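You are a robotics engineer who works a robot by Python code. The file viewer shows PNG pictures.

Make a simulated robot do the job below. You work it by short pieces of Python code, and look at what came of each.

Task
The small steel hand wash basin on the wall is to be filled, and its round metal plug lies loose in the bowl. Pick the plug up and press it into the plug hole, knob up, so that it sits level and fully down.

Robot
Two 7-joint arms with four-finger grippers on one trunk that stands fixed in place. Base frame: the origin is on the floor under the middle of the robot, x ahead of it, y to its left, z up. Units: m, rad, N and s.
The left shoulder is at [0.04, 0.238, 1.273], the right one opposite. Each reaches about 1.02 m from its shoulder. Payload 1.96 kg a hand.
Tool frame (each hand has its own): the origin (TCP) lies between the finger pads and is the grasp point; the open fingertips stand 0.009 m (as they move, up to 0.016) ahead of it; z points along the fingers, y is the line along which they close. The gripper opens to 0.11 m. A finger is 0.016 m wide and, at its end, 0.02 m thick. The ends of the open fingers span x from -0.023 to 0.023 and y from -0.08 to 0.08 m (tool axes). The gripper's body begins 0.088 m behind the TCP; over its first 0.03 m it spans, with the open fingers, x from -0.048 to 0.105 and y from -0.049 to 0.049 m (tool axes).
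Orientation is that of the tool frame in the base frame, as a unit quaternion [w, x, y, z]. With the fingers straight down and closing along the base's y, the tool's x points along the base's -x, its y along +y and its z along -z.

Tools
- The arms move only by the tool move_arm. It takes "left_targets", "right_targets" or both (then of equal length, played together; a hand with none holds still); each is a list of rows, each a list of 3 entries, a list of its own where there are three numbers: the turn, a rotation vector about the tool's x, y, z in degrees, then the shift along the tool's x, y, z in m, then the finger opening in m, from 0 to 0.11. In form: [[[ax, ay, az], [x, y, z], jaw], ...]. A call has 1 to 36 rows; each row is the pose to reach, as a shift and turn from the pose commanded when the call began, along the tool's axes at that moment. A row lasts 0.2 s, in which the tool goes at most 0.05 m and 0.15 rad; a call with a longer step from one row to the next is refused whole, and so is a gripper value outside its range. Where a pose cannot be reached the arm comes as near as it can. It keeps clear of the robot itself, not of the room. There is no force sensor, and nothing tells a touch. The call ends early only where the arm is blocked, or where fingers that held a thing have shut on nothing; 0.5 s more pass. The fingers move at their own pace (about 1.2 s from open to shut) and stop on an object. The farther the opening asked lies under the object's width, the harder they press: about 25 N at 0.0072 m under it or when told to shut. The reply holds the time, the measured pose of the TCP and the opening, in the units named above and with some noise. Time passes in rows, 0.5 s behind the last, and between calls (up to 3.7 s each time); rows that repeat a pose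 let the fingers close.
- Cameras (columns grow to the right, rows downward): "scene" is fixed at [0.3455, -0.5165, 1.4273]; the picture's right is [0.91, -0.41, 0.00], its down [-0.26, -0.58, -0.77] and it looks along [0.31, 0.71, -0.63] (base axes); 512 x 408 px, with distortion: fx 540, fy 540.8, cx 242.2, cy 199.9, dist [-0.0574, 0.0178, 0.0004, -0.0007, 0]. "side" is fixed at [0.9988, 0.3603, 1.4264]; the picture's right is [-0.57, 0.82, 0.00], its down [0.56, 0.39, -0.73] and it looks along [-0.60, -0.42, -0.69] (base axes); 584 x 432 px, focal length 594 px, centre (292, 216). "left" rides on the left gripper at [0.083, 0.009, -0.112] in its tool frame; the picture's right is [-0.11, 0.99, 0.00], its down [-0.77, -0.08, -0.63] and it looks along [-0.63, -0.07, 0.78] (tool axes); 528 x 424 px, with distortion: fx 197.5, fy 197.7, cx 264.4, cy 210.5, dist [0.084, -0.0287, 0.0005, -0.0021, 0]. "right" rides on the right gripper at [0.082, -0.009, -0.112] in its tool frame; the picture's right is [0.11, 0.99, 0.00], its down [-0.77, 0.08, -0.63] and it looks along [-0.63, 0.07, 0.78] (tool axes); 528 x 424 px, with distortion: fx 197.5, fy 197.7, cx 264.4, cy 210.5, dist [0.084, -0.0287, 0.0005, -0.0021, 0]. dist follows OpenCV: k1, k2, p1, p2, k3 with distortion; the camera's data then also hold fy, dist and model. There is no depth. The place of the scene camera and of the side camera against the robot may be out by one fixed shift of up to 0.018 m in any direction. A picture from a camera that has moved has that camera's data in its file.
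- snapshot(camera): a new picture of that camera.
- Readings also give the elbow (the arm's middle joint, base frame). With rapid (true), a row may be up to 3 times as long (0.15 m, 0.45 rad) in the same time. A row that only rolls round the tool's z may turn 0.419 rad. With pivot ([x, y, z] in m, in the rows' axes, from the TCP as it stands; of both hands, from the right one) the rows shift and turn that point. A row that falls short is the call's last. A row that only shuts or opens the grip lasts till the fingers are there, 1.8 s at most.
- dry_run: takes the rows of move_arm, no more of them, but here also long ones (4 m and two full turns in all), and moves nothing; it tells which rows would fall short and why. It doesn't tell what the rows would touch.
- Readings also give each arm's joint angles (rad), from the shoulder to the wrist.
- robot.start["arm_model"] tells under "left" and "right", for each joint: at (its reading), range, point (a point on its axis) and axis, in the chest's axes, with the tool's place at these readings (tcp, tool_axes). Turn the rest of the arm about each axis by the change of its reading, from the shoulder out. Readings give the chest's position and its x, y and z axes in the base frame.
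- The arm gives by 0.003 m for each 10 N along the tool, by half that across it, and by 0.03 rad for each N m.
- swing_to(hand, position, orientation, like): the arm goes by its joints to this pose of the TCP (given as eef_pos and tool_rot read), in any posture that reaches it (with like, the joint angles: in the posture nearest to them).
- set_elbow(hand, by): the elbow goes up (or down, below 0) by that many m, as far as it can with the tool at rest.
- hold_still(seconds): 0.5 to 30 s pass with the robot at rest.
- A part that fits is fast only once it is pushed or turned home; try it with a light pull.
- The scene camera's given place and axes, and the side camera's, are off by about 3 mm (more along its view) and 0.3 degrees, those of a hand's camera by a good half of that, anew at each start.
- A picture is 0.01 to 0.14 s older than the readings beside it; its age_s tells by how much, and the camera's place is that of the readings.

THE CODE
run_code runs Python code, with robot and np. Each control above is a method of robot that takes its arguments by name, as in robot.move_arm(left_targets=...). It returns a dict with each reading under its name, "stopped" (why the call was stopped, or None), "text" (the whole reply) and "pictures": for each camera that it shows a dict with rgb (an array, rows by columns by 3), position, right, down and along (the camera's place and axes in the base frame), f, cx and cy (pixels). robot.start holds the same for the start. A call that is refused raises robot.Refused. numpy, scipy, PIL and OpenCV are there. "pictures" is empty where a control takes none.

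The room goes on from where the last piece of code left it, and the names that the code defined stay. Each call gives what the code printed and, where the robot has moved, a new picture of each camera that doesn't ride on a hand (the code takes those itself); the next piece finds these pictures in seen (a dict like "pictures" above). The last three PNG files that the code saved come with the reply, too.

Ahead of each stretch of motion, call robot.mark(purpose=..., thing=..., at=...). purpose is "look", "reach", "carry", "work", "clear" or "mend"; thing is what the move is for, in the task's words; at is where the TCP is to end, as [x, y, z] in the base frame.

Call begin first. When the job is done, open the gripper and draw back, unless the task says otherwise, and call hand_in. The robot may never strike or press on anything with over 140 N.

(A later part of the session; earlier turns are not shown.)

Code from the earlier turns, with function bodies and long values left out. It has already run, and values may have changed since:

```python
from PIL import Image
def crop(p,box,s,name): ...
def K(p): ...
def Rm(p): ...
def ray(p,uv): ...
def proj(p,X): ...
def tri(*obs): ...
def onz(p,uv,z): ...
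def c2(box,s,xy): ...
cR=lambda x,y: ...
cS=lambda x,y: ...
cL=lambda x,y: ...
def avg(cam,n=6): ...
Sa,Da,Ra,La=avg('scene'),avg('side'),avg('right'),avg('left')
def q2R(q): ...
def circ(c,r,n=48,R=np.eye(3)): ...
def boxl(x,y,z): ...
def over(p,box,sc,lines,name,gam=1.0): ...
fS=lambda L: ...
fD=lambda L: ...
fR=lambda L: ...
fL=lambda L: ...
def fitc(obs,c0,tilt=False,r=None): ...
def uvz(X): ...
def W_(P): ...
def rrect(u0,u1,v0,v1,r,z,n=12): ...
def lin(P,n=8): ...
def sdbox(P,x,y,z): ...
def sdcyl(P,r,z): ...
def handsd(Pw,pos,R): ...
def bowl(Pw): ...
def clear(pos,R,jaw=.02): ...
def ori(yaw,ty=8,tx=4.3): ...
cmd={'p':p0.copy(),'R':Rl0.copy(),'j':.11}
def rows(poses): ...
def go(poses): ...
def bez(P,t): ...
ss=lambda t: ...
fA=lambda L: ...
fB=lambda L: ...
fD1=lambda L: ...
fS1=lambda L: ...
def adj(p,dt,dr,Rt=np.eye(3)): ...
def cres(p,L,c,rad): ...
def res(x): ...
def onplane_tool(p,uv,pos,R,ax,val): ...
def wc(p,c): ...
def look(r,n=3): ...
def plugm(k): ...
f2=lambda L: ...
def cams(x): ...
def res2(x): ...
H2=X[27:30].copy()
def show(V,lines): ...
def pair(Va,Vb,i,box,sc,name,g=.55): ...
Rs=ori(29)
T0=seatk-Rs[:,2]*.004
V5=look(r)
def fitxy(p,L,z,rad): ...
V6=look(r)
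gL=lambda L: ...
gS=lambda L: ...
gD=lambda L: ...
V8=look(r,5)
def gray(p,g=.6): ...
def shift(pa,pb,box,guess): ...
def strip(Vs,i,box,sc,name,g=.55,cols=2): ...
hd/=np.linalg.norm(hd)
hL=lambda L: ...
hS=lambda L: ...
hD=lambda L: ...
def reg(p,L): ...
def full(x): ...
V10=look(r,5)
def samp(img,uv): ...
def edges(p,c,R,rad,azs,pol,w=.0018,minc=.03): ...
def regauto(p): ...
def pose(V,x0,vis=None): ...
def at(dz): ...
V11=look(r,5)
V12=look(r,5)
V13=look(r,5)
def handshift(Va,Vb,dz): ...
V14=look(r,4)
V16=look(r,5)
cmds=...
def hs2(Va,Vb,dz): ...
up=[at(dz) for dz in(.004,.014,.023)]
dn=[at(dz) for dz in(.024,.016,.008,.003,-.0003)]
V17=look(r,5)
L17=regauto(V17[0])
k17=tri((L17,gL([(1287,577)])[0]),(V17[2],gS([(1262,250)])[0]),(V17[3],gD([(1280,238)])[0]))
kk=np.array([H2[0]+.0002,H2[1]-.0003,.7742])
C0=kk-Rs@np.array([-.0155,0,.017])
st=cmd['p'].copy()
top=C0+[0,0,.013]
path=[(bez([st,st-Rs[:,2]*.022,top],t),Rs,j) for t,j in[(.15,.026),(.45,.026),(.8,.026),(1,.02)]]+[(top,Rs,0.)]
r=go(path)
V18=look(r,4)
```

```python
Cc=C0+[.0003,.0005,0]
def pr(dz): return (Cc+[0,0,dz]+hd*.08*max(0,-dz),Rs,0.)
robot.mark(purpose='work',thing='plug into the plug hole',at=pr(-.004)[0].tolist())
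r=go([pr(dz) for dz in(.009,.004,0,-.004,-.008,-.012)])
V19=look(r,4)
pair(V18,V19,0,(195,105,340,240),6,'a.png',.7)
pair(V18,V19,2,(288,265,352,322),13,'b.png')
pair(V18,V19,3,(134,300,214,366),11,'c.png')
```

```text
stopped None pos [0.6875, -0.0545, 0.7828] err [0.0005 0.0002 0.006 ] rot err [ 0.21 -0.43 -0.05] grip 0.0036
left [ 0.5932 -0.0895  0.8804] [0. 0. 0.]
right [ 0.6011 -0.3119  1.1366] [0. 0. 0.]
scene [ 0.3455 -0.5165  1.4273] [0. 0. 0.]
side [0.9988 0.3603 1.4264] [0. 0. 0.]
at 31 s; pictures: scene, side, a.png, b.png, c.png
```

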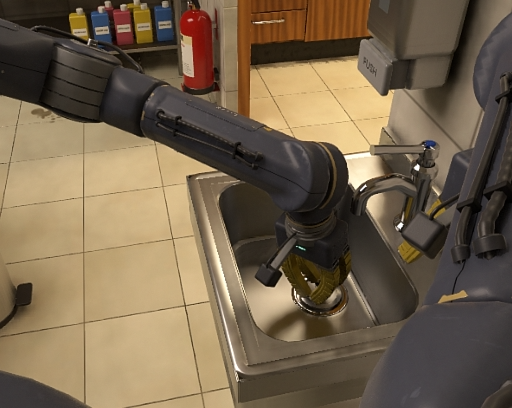

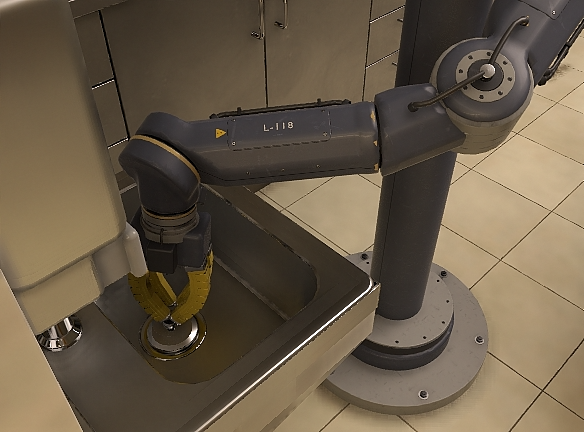

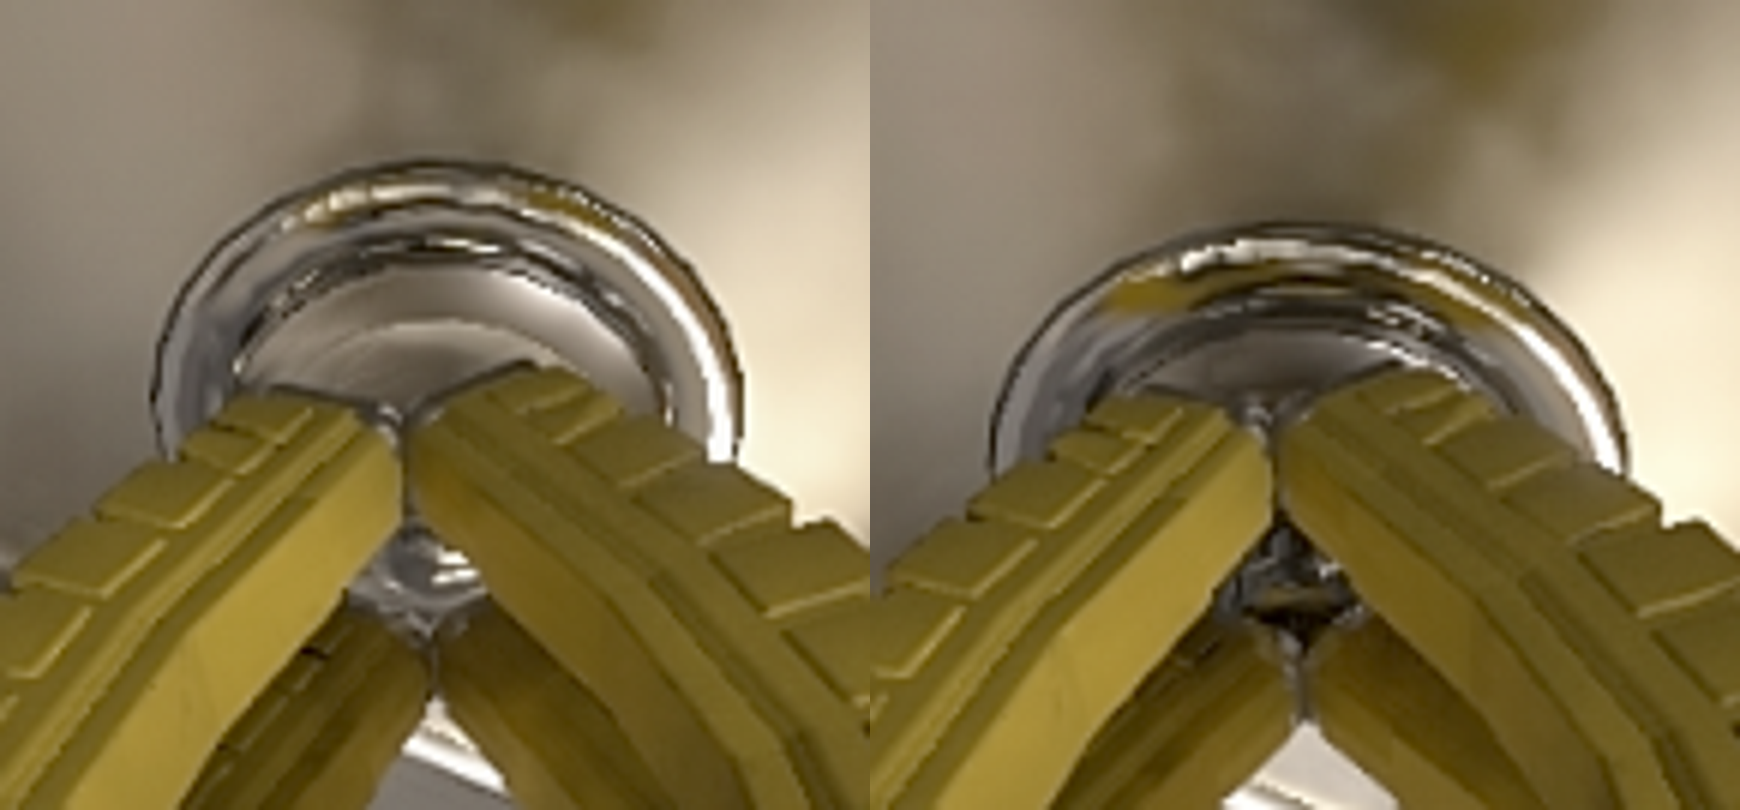

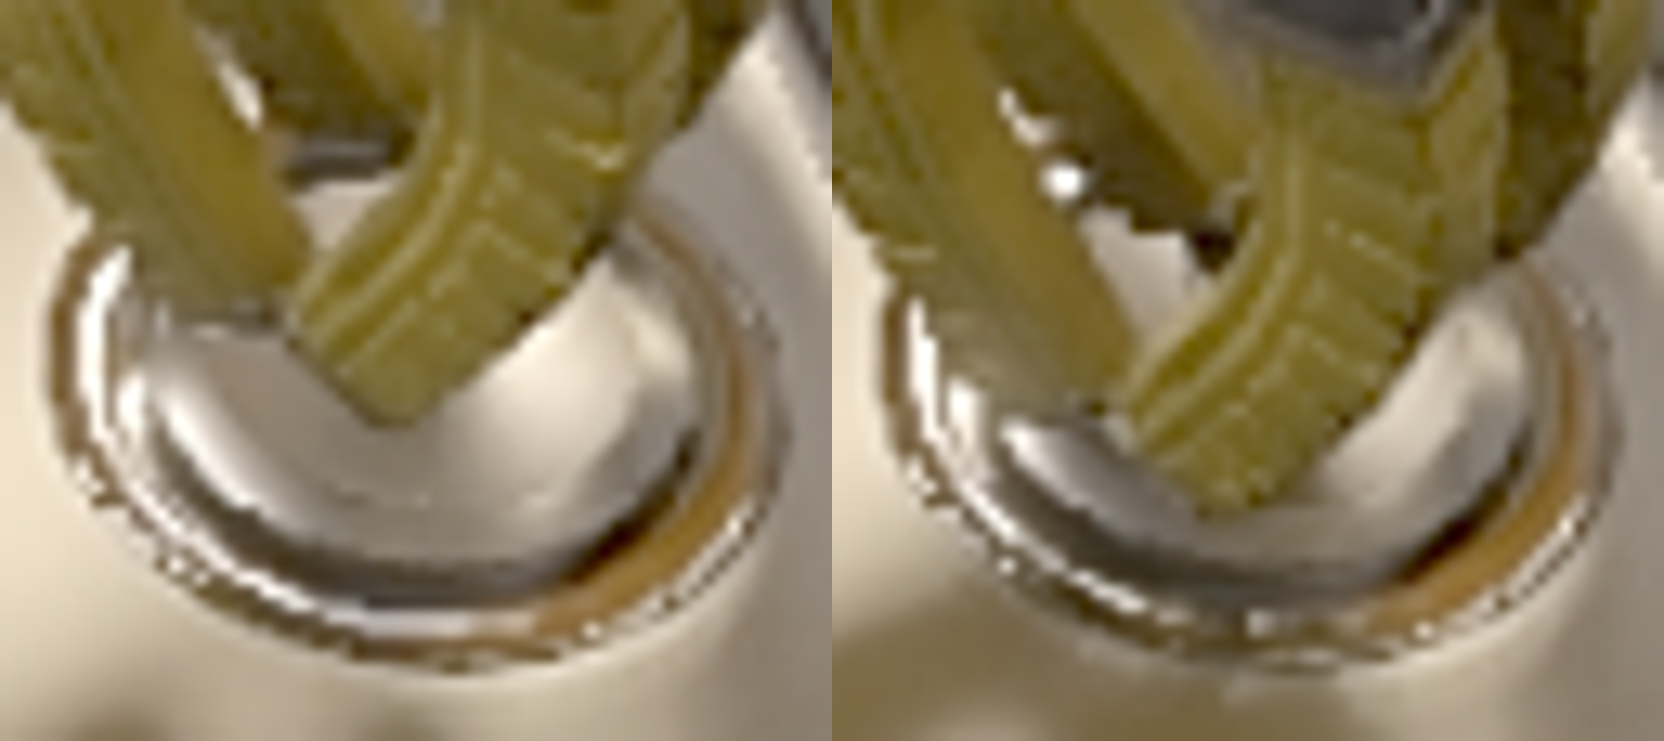

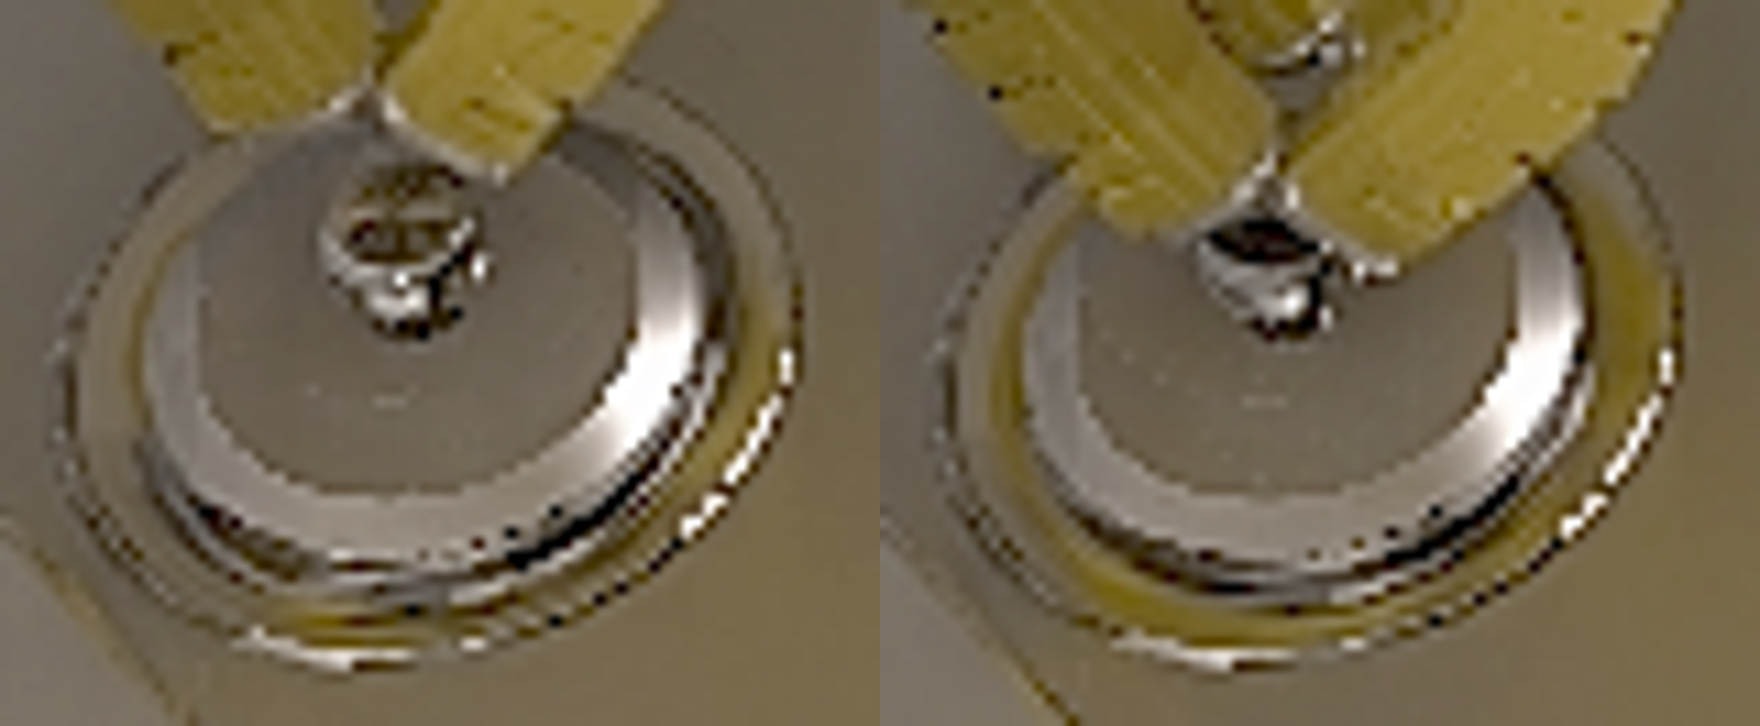

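```python
r=go([pr(dz) for dz in(-.015,-.018)])
E=np.array([.60,.03,.99]);b0=pr(.002)[0];N=12
path=[pr(-.012),pr(-.005),pr(.002)]
for i in range(1,N+1):
    t=i/N; tt=.35*t*(1-t)**2*2+ss(t)
    path.append((bez([b0,b0+[-.003,0,.04],[.635,-.04,.93],E],tt),Rs,float(np.clip((i-2)/8,0,1)*.11)))
for a in path: print(a[0].round(3),round(a[2],3),clear(*a))
assert min(min(clear(*a).values()) for a in path[1:])>.009
print(robot.dry_run(left_targets=rows(path))['text'])
robot.mark(purpose='clear',thing='plug',at=E.tolist())
r=go(path)
V20=look(r,5)
pair(V18,V20,2,(288,265,352,322),13,'a.png')
pair(V18,V20,3,(134,300,214,366),11,'b.png')
over(V20[1],(368,92,448,166),12,[kk[None]],'c.png',.6)
```

```text
stopped None pos [0.689, -0.0561, 0.7788] err [ 0.0015 -0.0014  0.008 ] rot err [ 0.21 -0.43 -0.05] grip 0.0085
[ 0.687 -0.055  0.777] 0.0 {'spout': 0.0184, 'lever': 0.0377, 'cam': 0.01, 'body': 0.0495}
[ 0.686 -0.055  0.784] 0.0 {'spout': 0.0179, 'lever': 0.0371, 'cam': 0.0133, 'body': 0.0508}
[ 0.686 -0.055  0.791] 0.0 {'spout': 0.0172, 'lever': 0.0364, 'cam': 0.0189, 'body': 0.0519}
[ 0.685 -0.054  0.8  ] 0.0 {'spout': 0.0171, 'lever': 0.0362, 'cam': 0.0238, 'body': 0.054}
[ 0.682 -0.053  0.813] 0.0 {'spout': 0.0188, 'lever': 0.0372, 'cam': 0.0298, 'body': 0.0543}
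[ 0.676 -0.051  0.831] 0.014 {'spout': 0.0249, 'lever': 0.0419, 'cam': 0.0433, 'body': 0.0569}
[ 0.668 -0.047  0.853] 0.028 {'spout': 0.0354, 'lever': 0.0544, 'cam': 0.0634, 'body': 0.06}
[ 0.657 -0.04   0.877] 0.041 {'spout': 0.051, 'lever': 0.0588, 'cam': 0.0876, 'body': 0.0467}
[ 0.646 -0.031  0.903] 0.055 {'spout': 0.073, 'lever': 0.0648, 'cam': 0.1129, 'body': 0.0311}
[ 0.634 -0.02   0.927] 0.069 {'spout': 0.0963, 'lever': 0.0737, 'cam': 0.1371, 'body': 0.0294}
[ 0.623 -0.007  0.948] 0.083 {'spout': 0.1198, 'lever': 0.0889, 'cam': 0.1587, 'body': 0.0475}
[0.613 0.007 0.966] 0.096 {'spout': 0.1409, 'lever': 0.1059, 'cam': 0.1764, 'body': 0.0647}
[0.606 0.018 0.979] 0.11 {'spout': 0.1577, 'lever': 0.1209, 'cam': 0.1894, 'body': 0.0772}
[0.602 0.027 0.987] 0.11 {'spout': 0.1686, 'lever': 0.1311, 'cam': 0.1974, 'body': 0.0853}
[0.6  0.03 0.99] 0.11 {'spout': 0.1726, 'lever': 0.1348, 'cam': 0.2002, 'body': 0.088}
every row is in reach
stopped None pos [0.6009, 0.0288, 0.9903] err [ 0.0009 -0.0012  0.0003] rot err [ 0.35 -0.04 -0.04] grip 0.11
left [ 0.5081 -0.0046  1.0881] [0. 0. 0.]
right [ 0.6016 -0.3122  1.1362] [0. 0. 0.]
scene [ 0.3455 -0.5165  1.4273] [0. 0. 0.]
side [0.9988 0.3603 1.4264] [0. 0. 0.]
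at 35 s; pictures: scene, side, a.png, b.png, c.png
```

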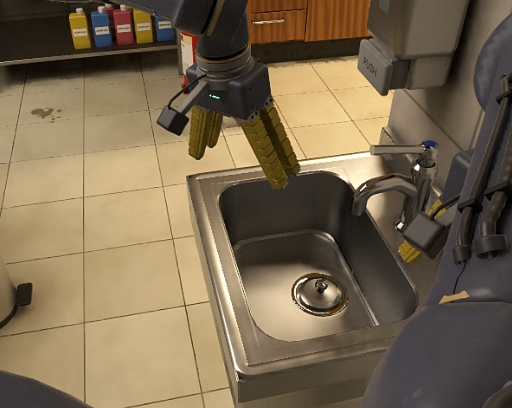

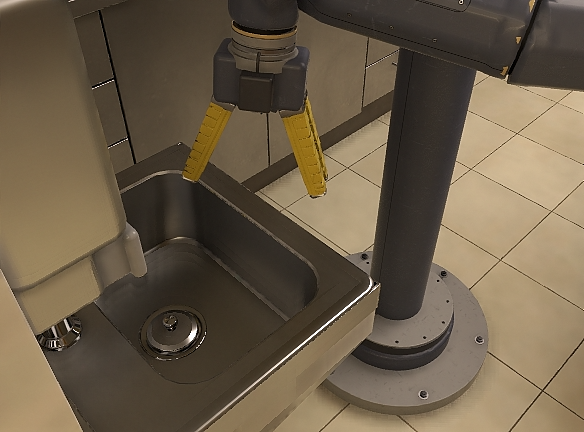

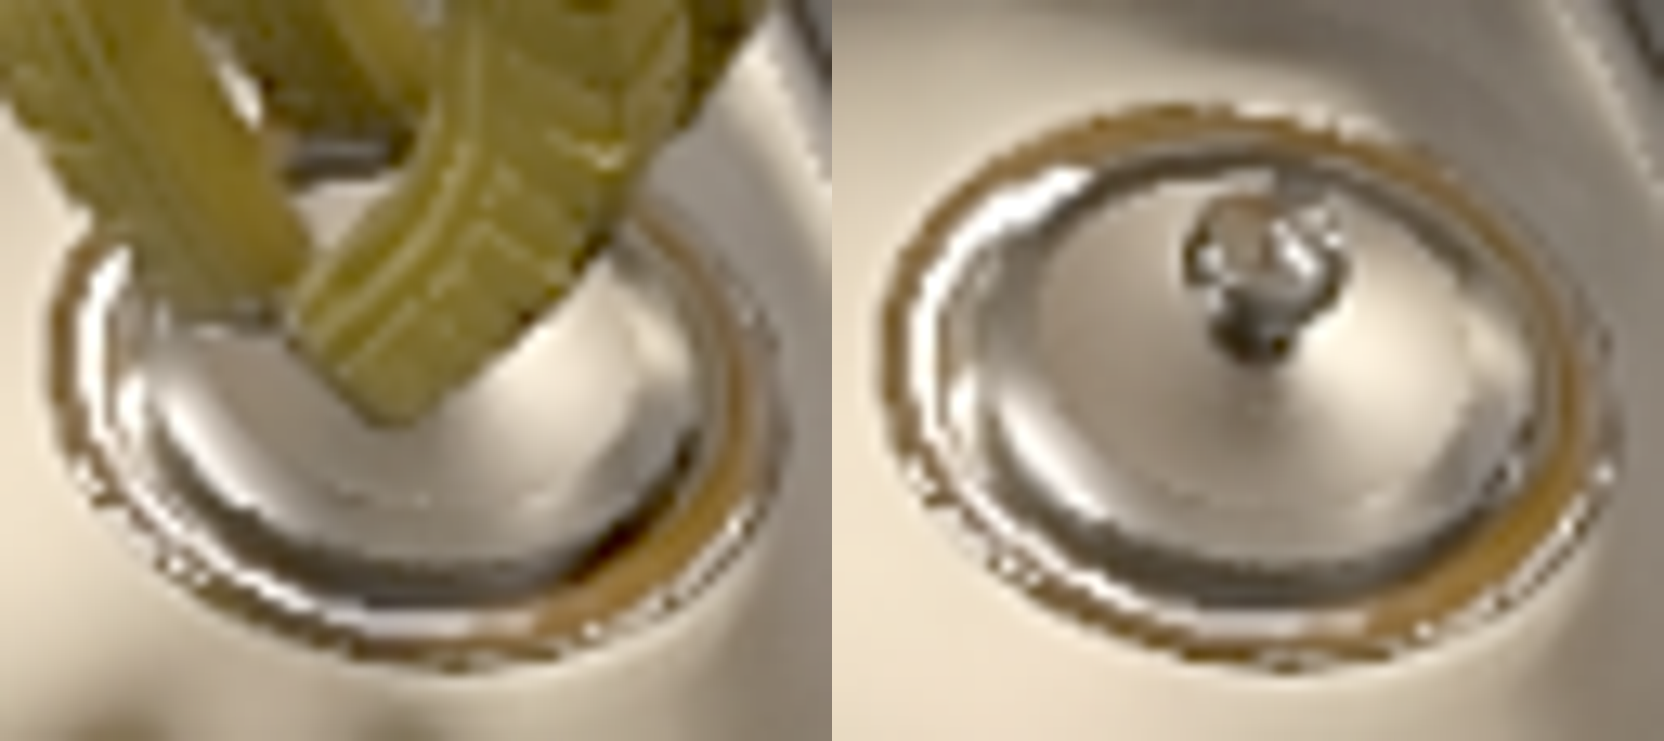

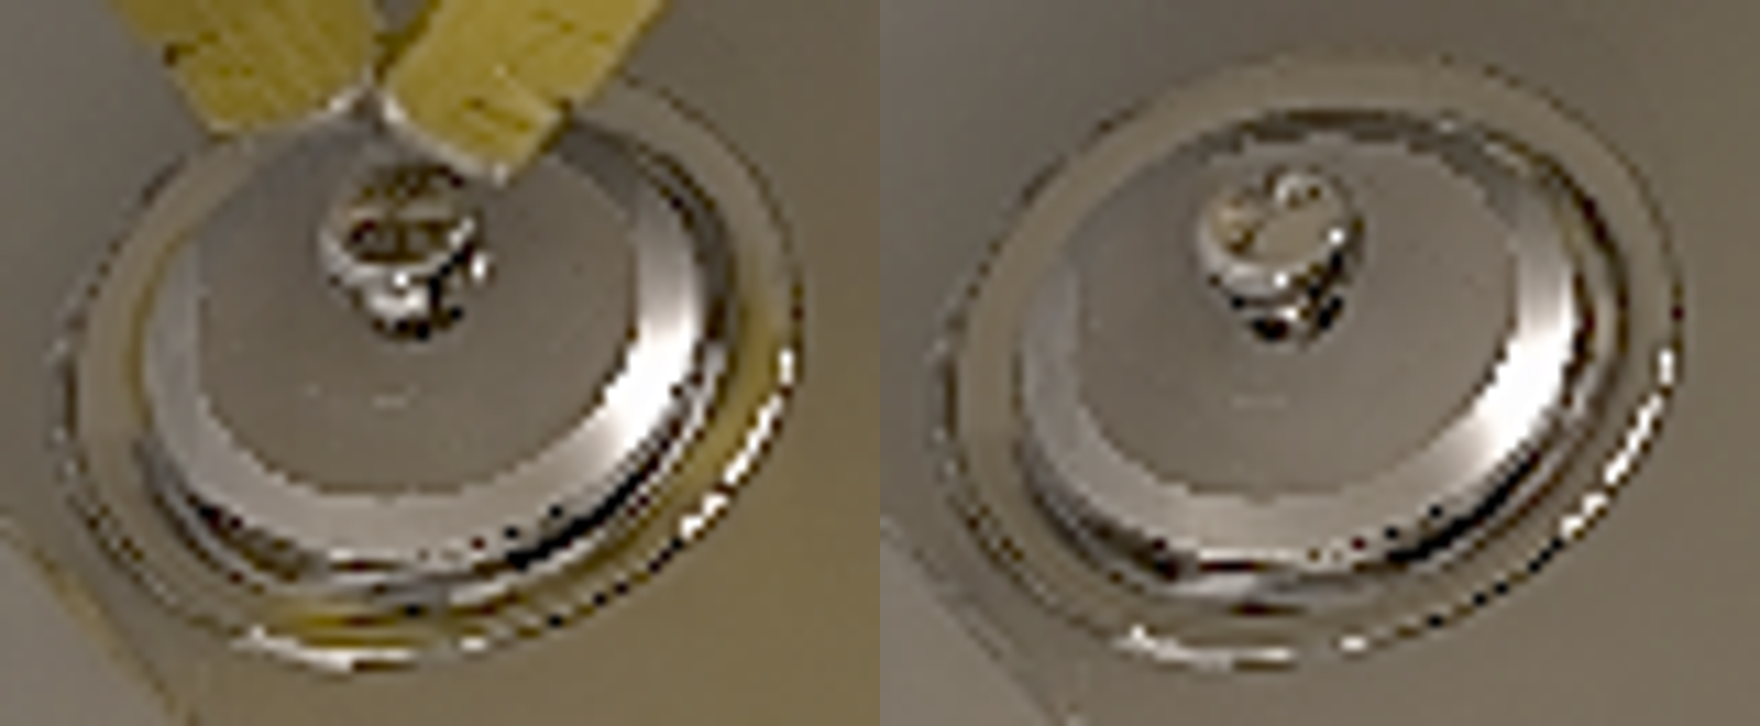

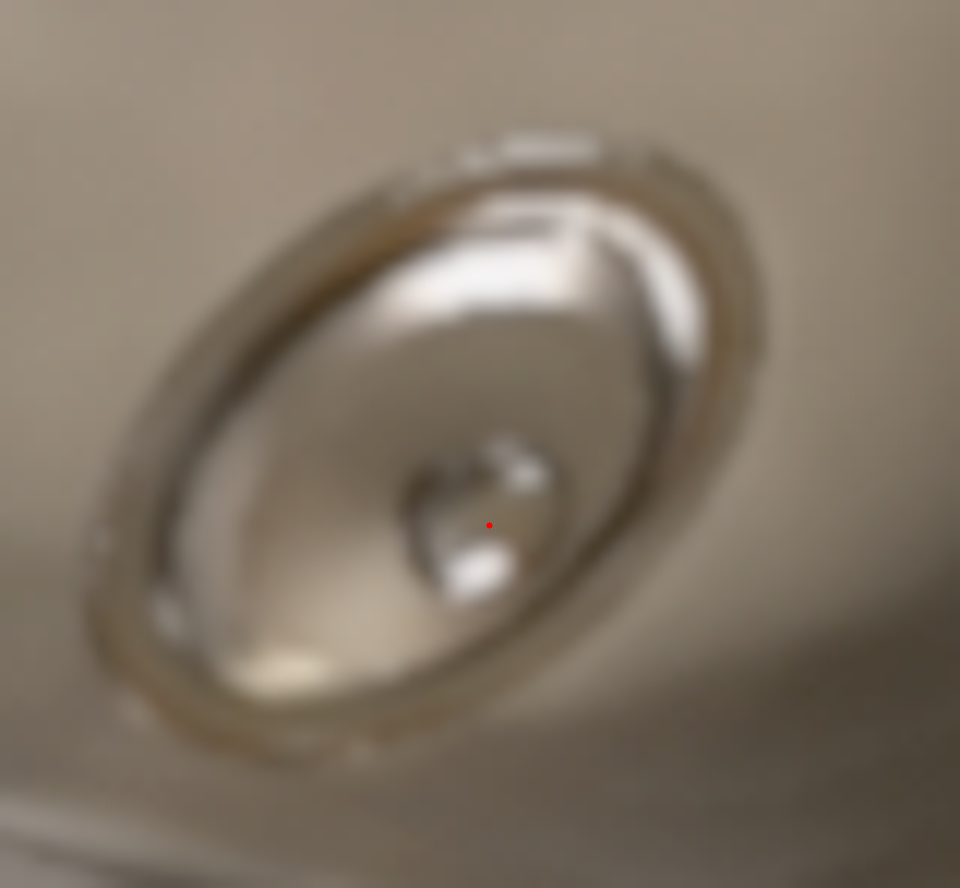

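```python
kf=tri((V20[2],gS([(1266,250)])[0]),(V20[3],gD([(1280,238)])[0]));print('knob-hole',(kf[0]-H2).round(4))
pt=[(V20[3],gD([(1078,330),(1090,415),(1150,468),(1260,497),(1380,475),(1470,410),(1518,310),(1500,215),(1430,158),(1330,137),(1220,158),(1120,225)])),
(V20[2],gS([(1038,320),(1060,405),(1130,470),(1270,510),(1400,485),(1478,370),(1440,262),(1360,200),(1220,172),(1090,225)]))]
c_,e_=fitc(pt,H2,True);print('disc-hole',(c_[:3]-H2).round(4),'tilt deg',np.degrees(c_[4:]).round(1),e_)
Image.fromarray(np.hstack([Sa['rgb'][:300,300:],V20[2]['rgb'][:300,300:]])).resize((1272,900),Image.BICUBIC).save('a.png')
```

```text
knob-hole [0.0006 0.     0.0228]
disc-hole [ 0.0006 -0.0004  0.0072] tilt deg [-0.7 -0.2] 0.0002
at 35 s; pictures: a.png
```

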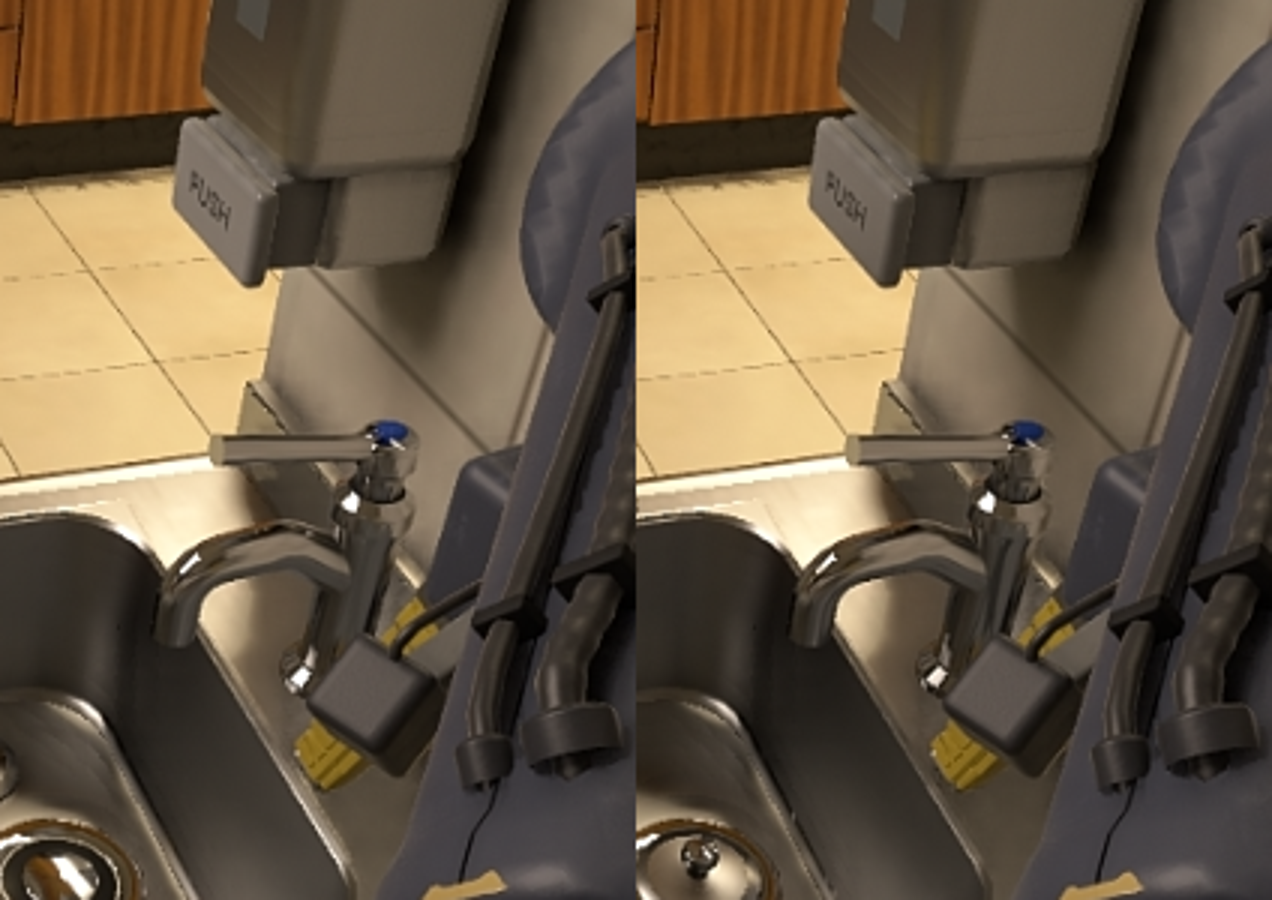

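Request:
hand_in()

```text
Handed in.
```

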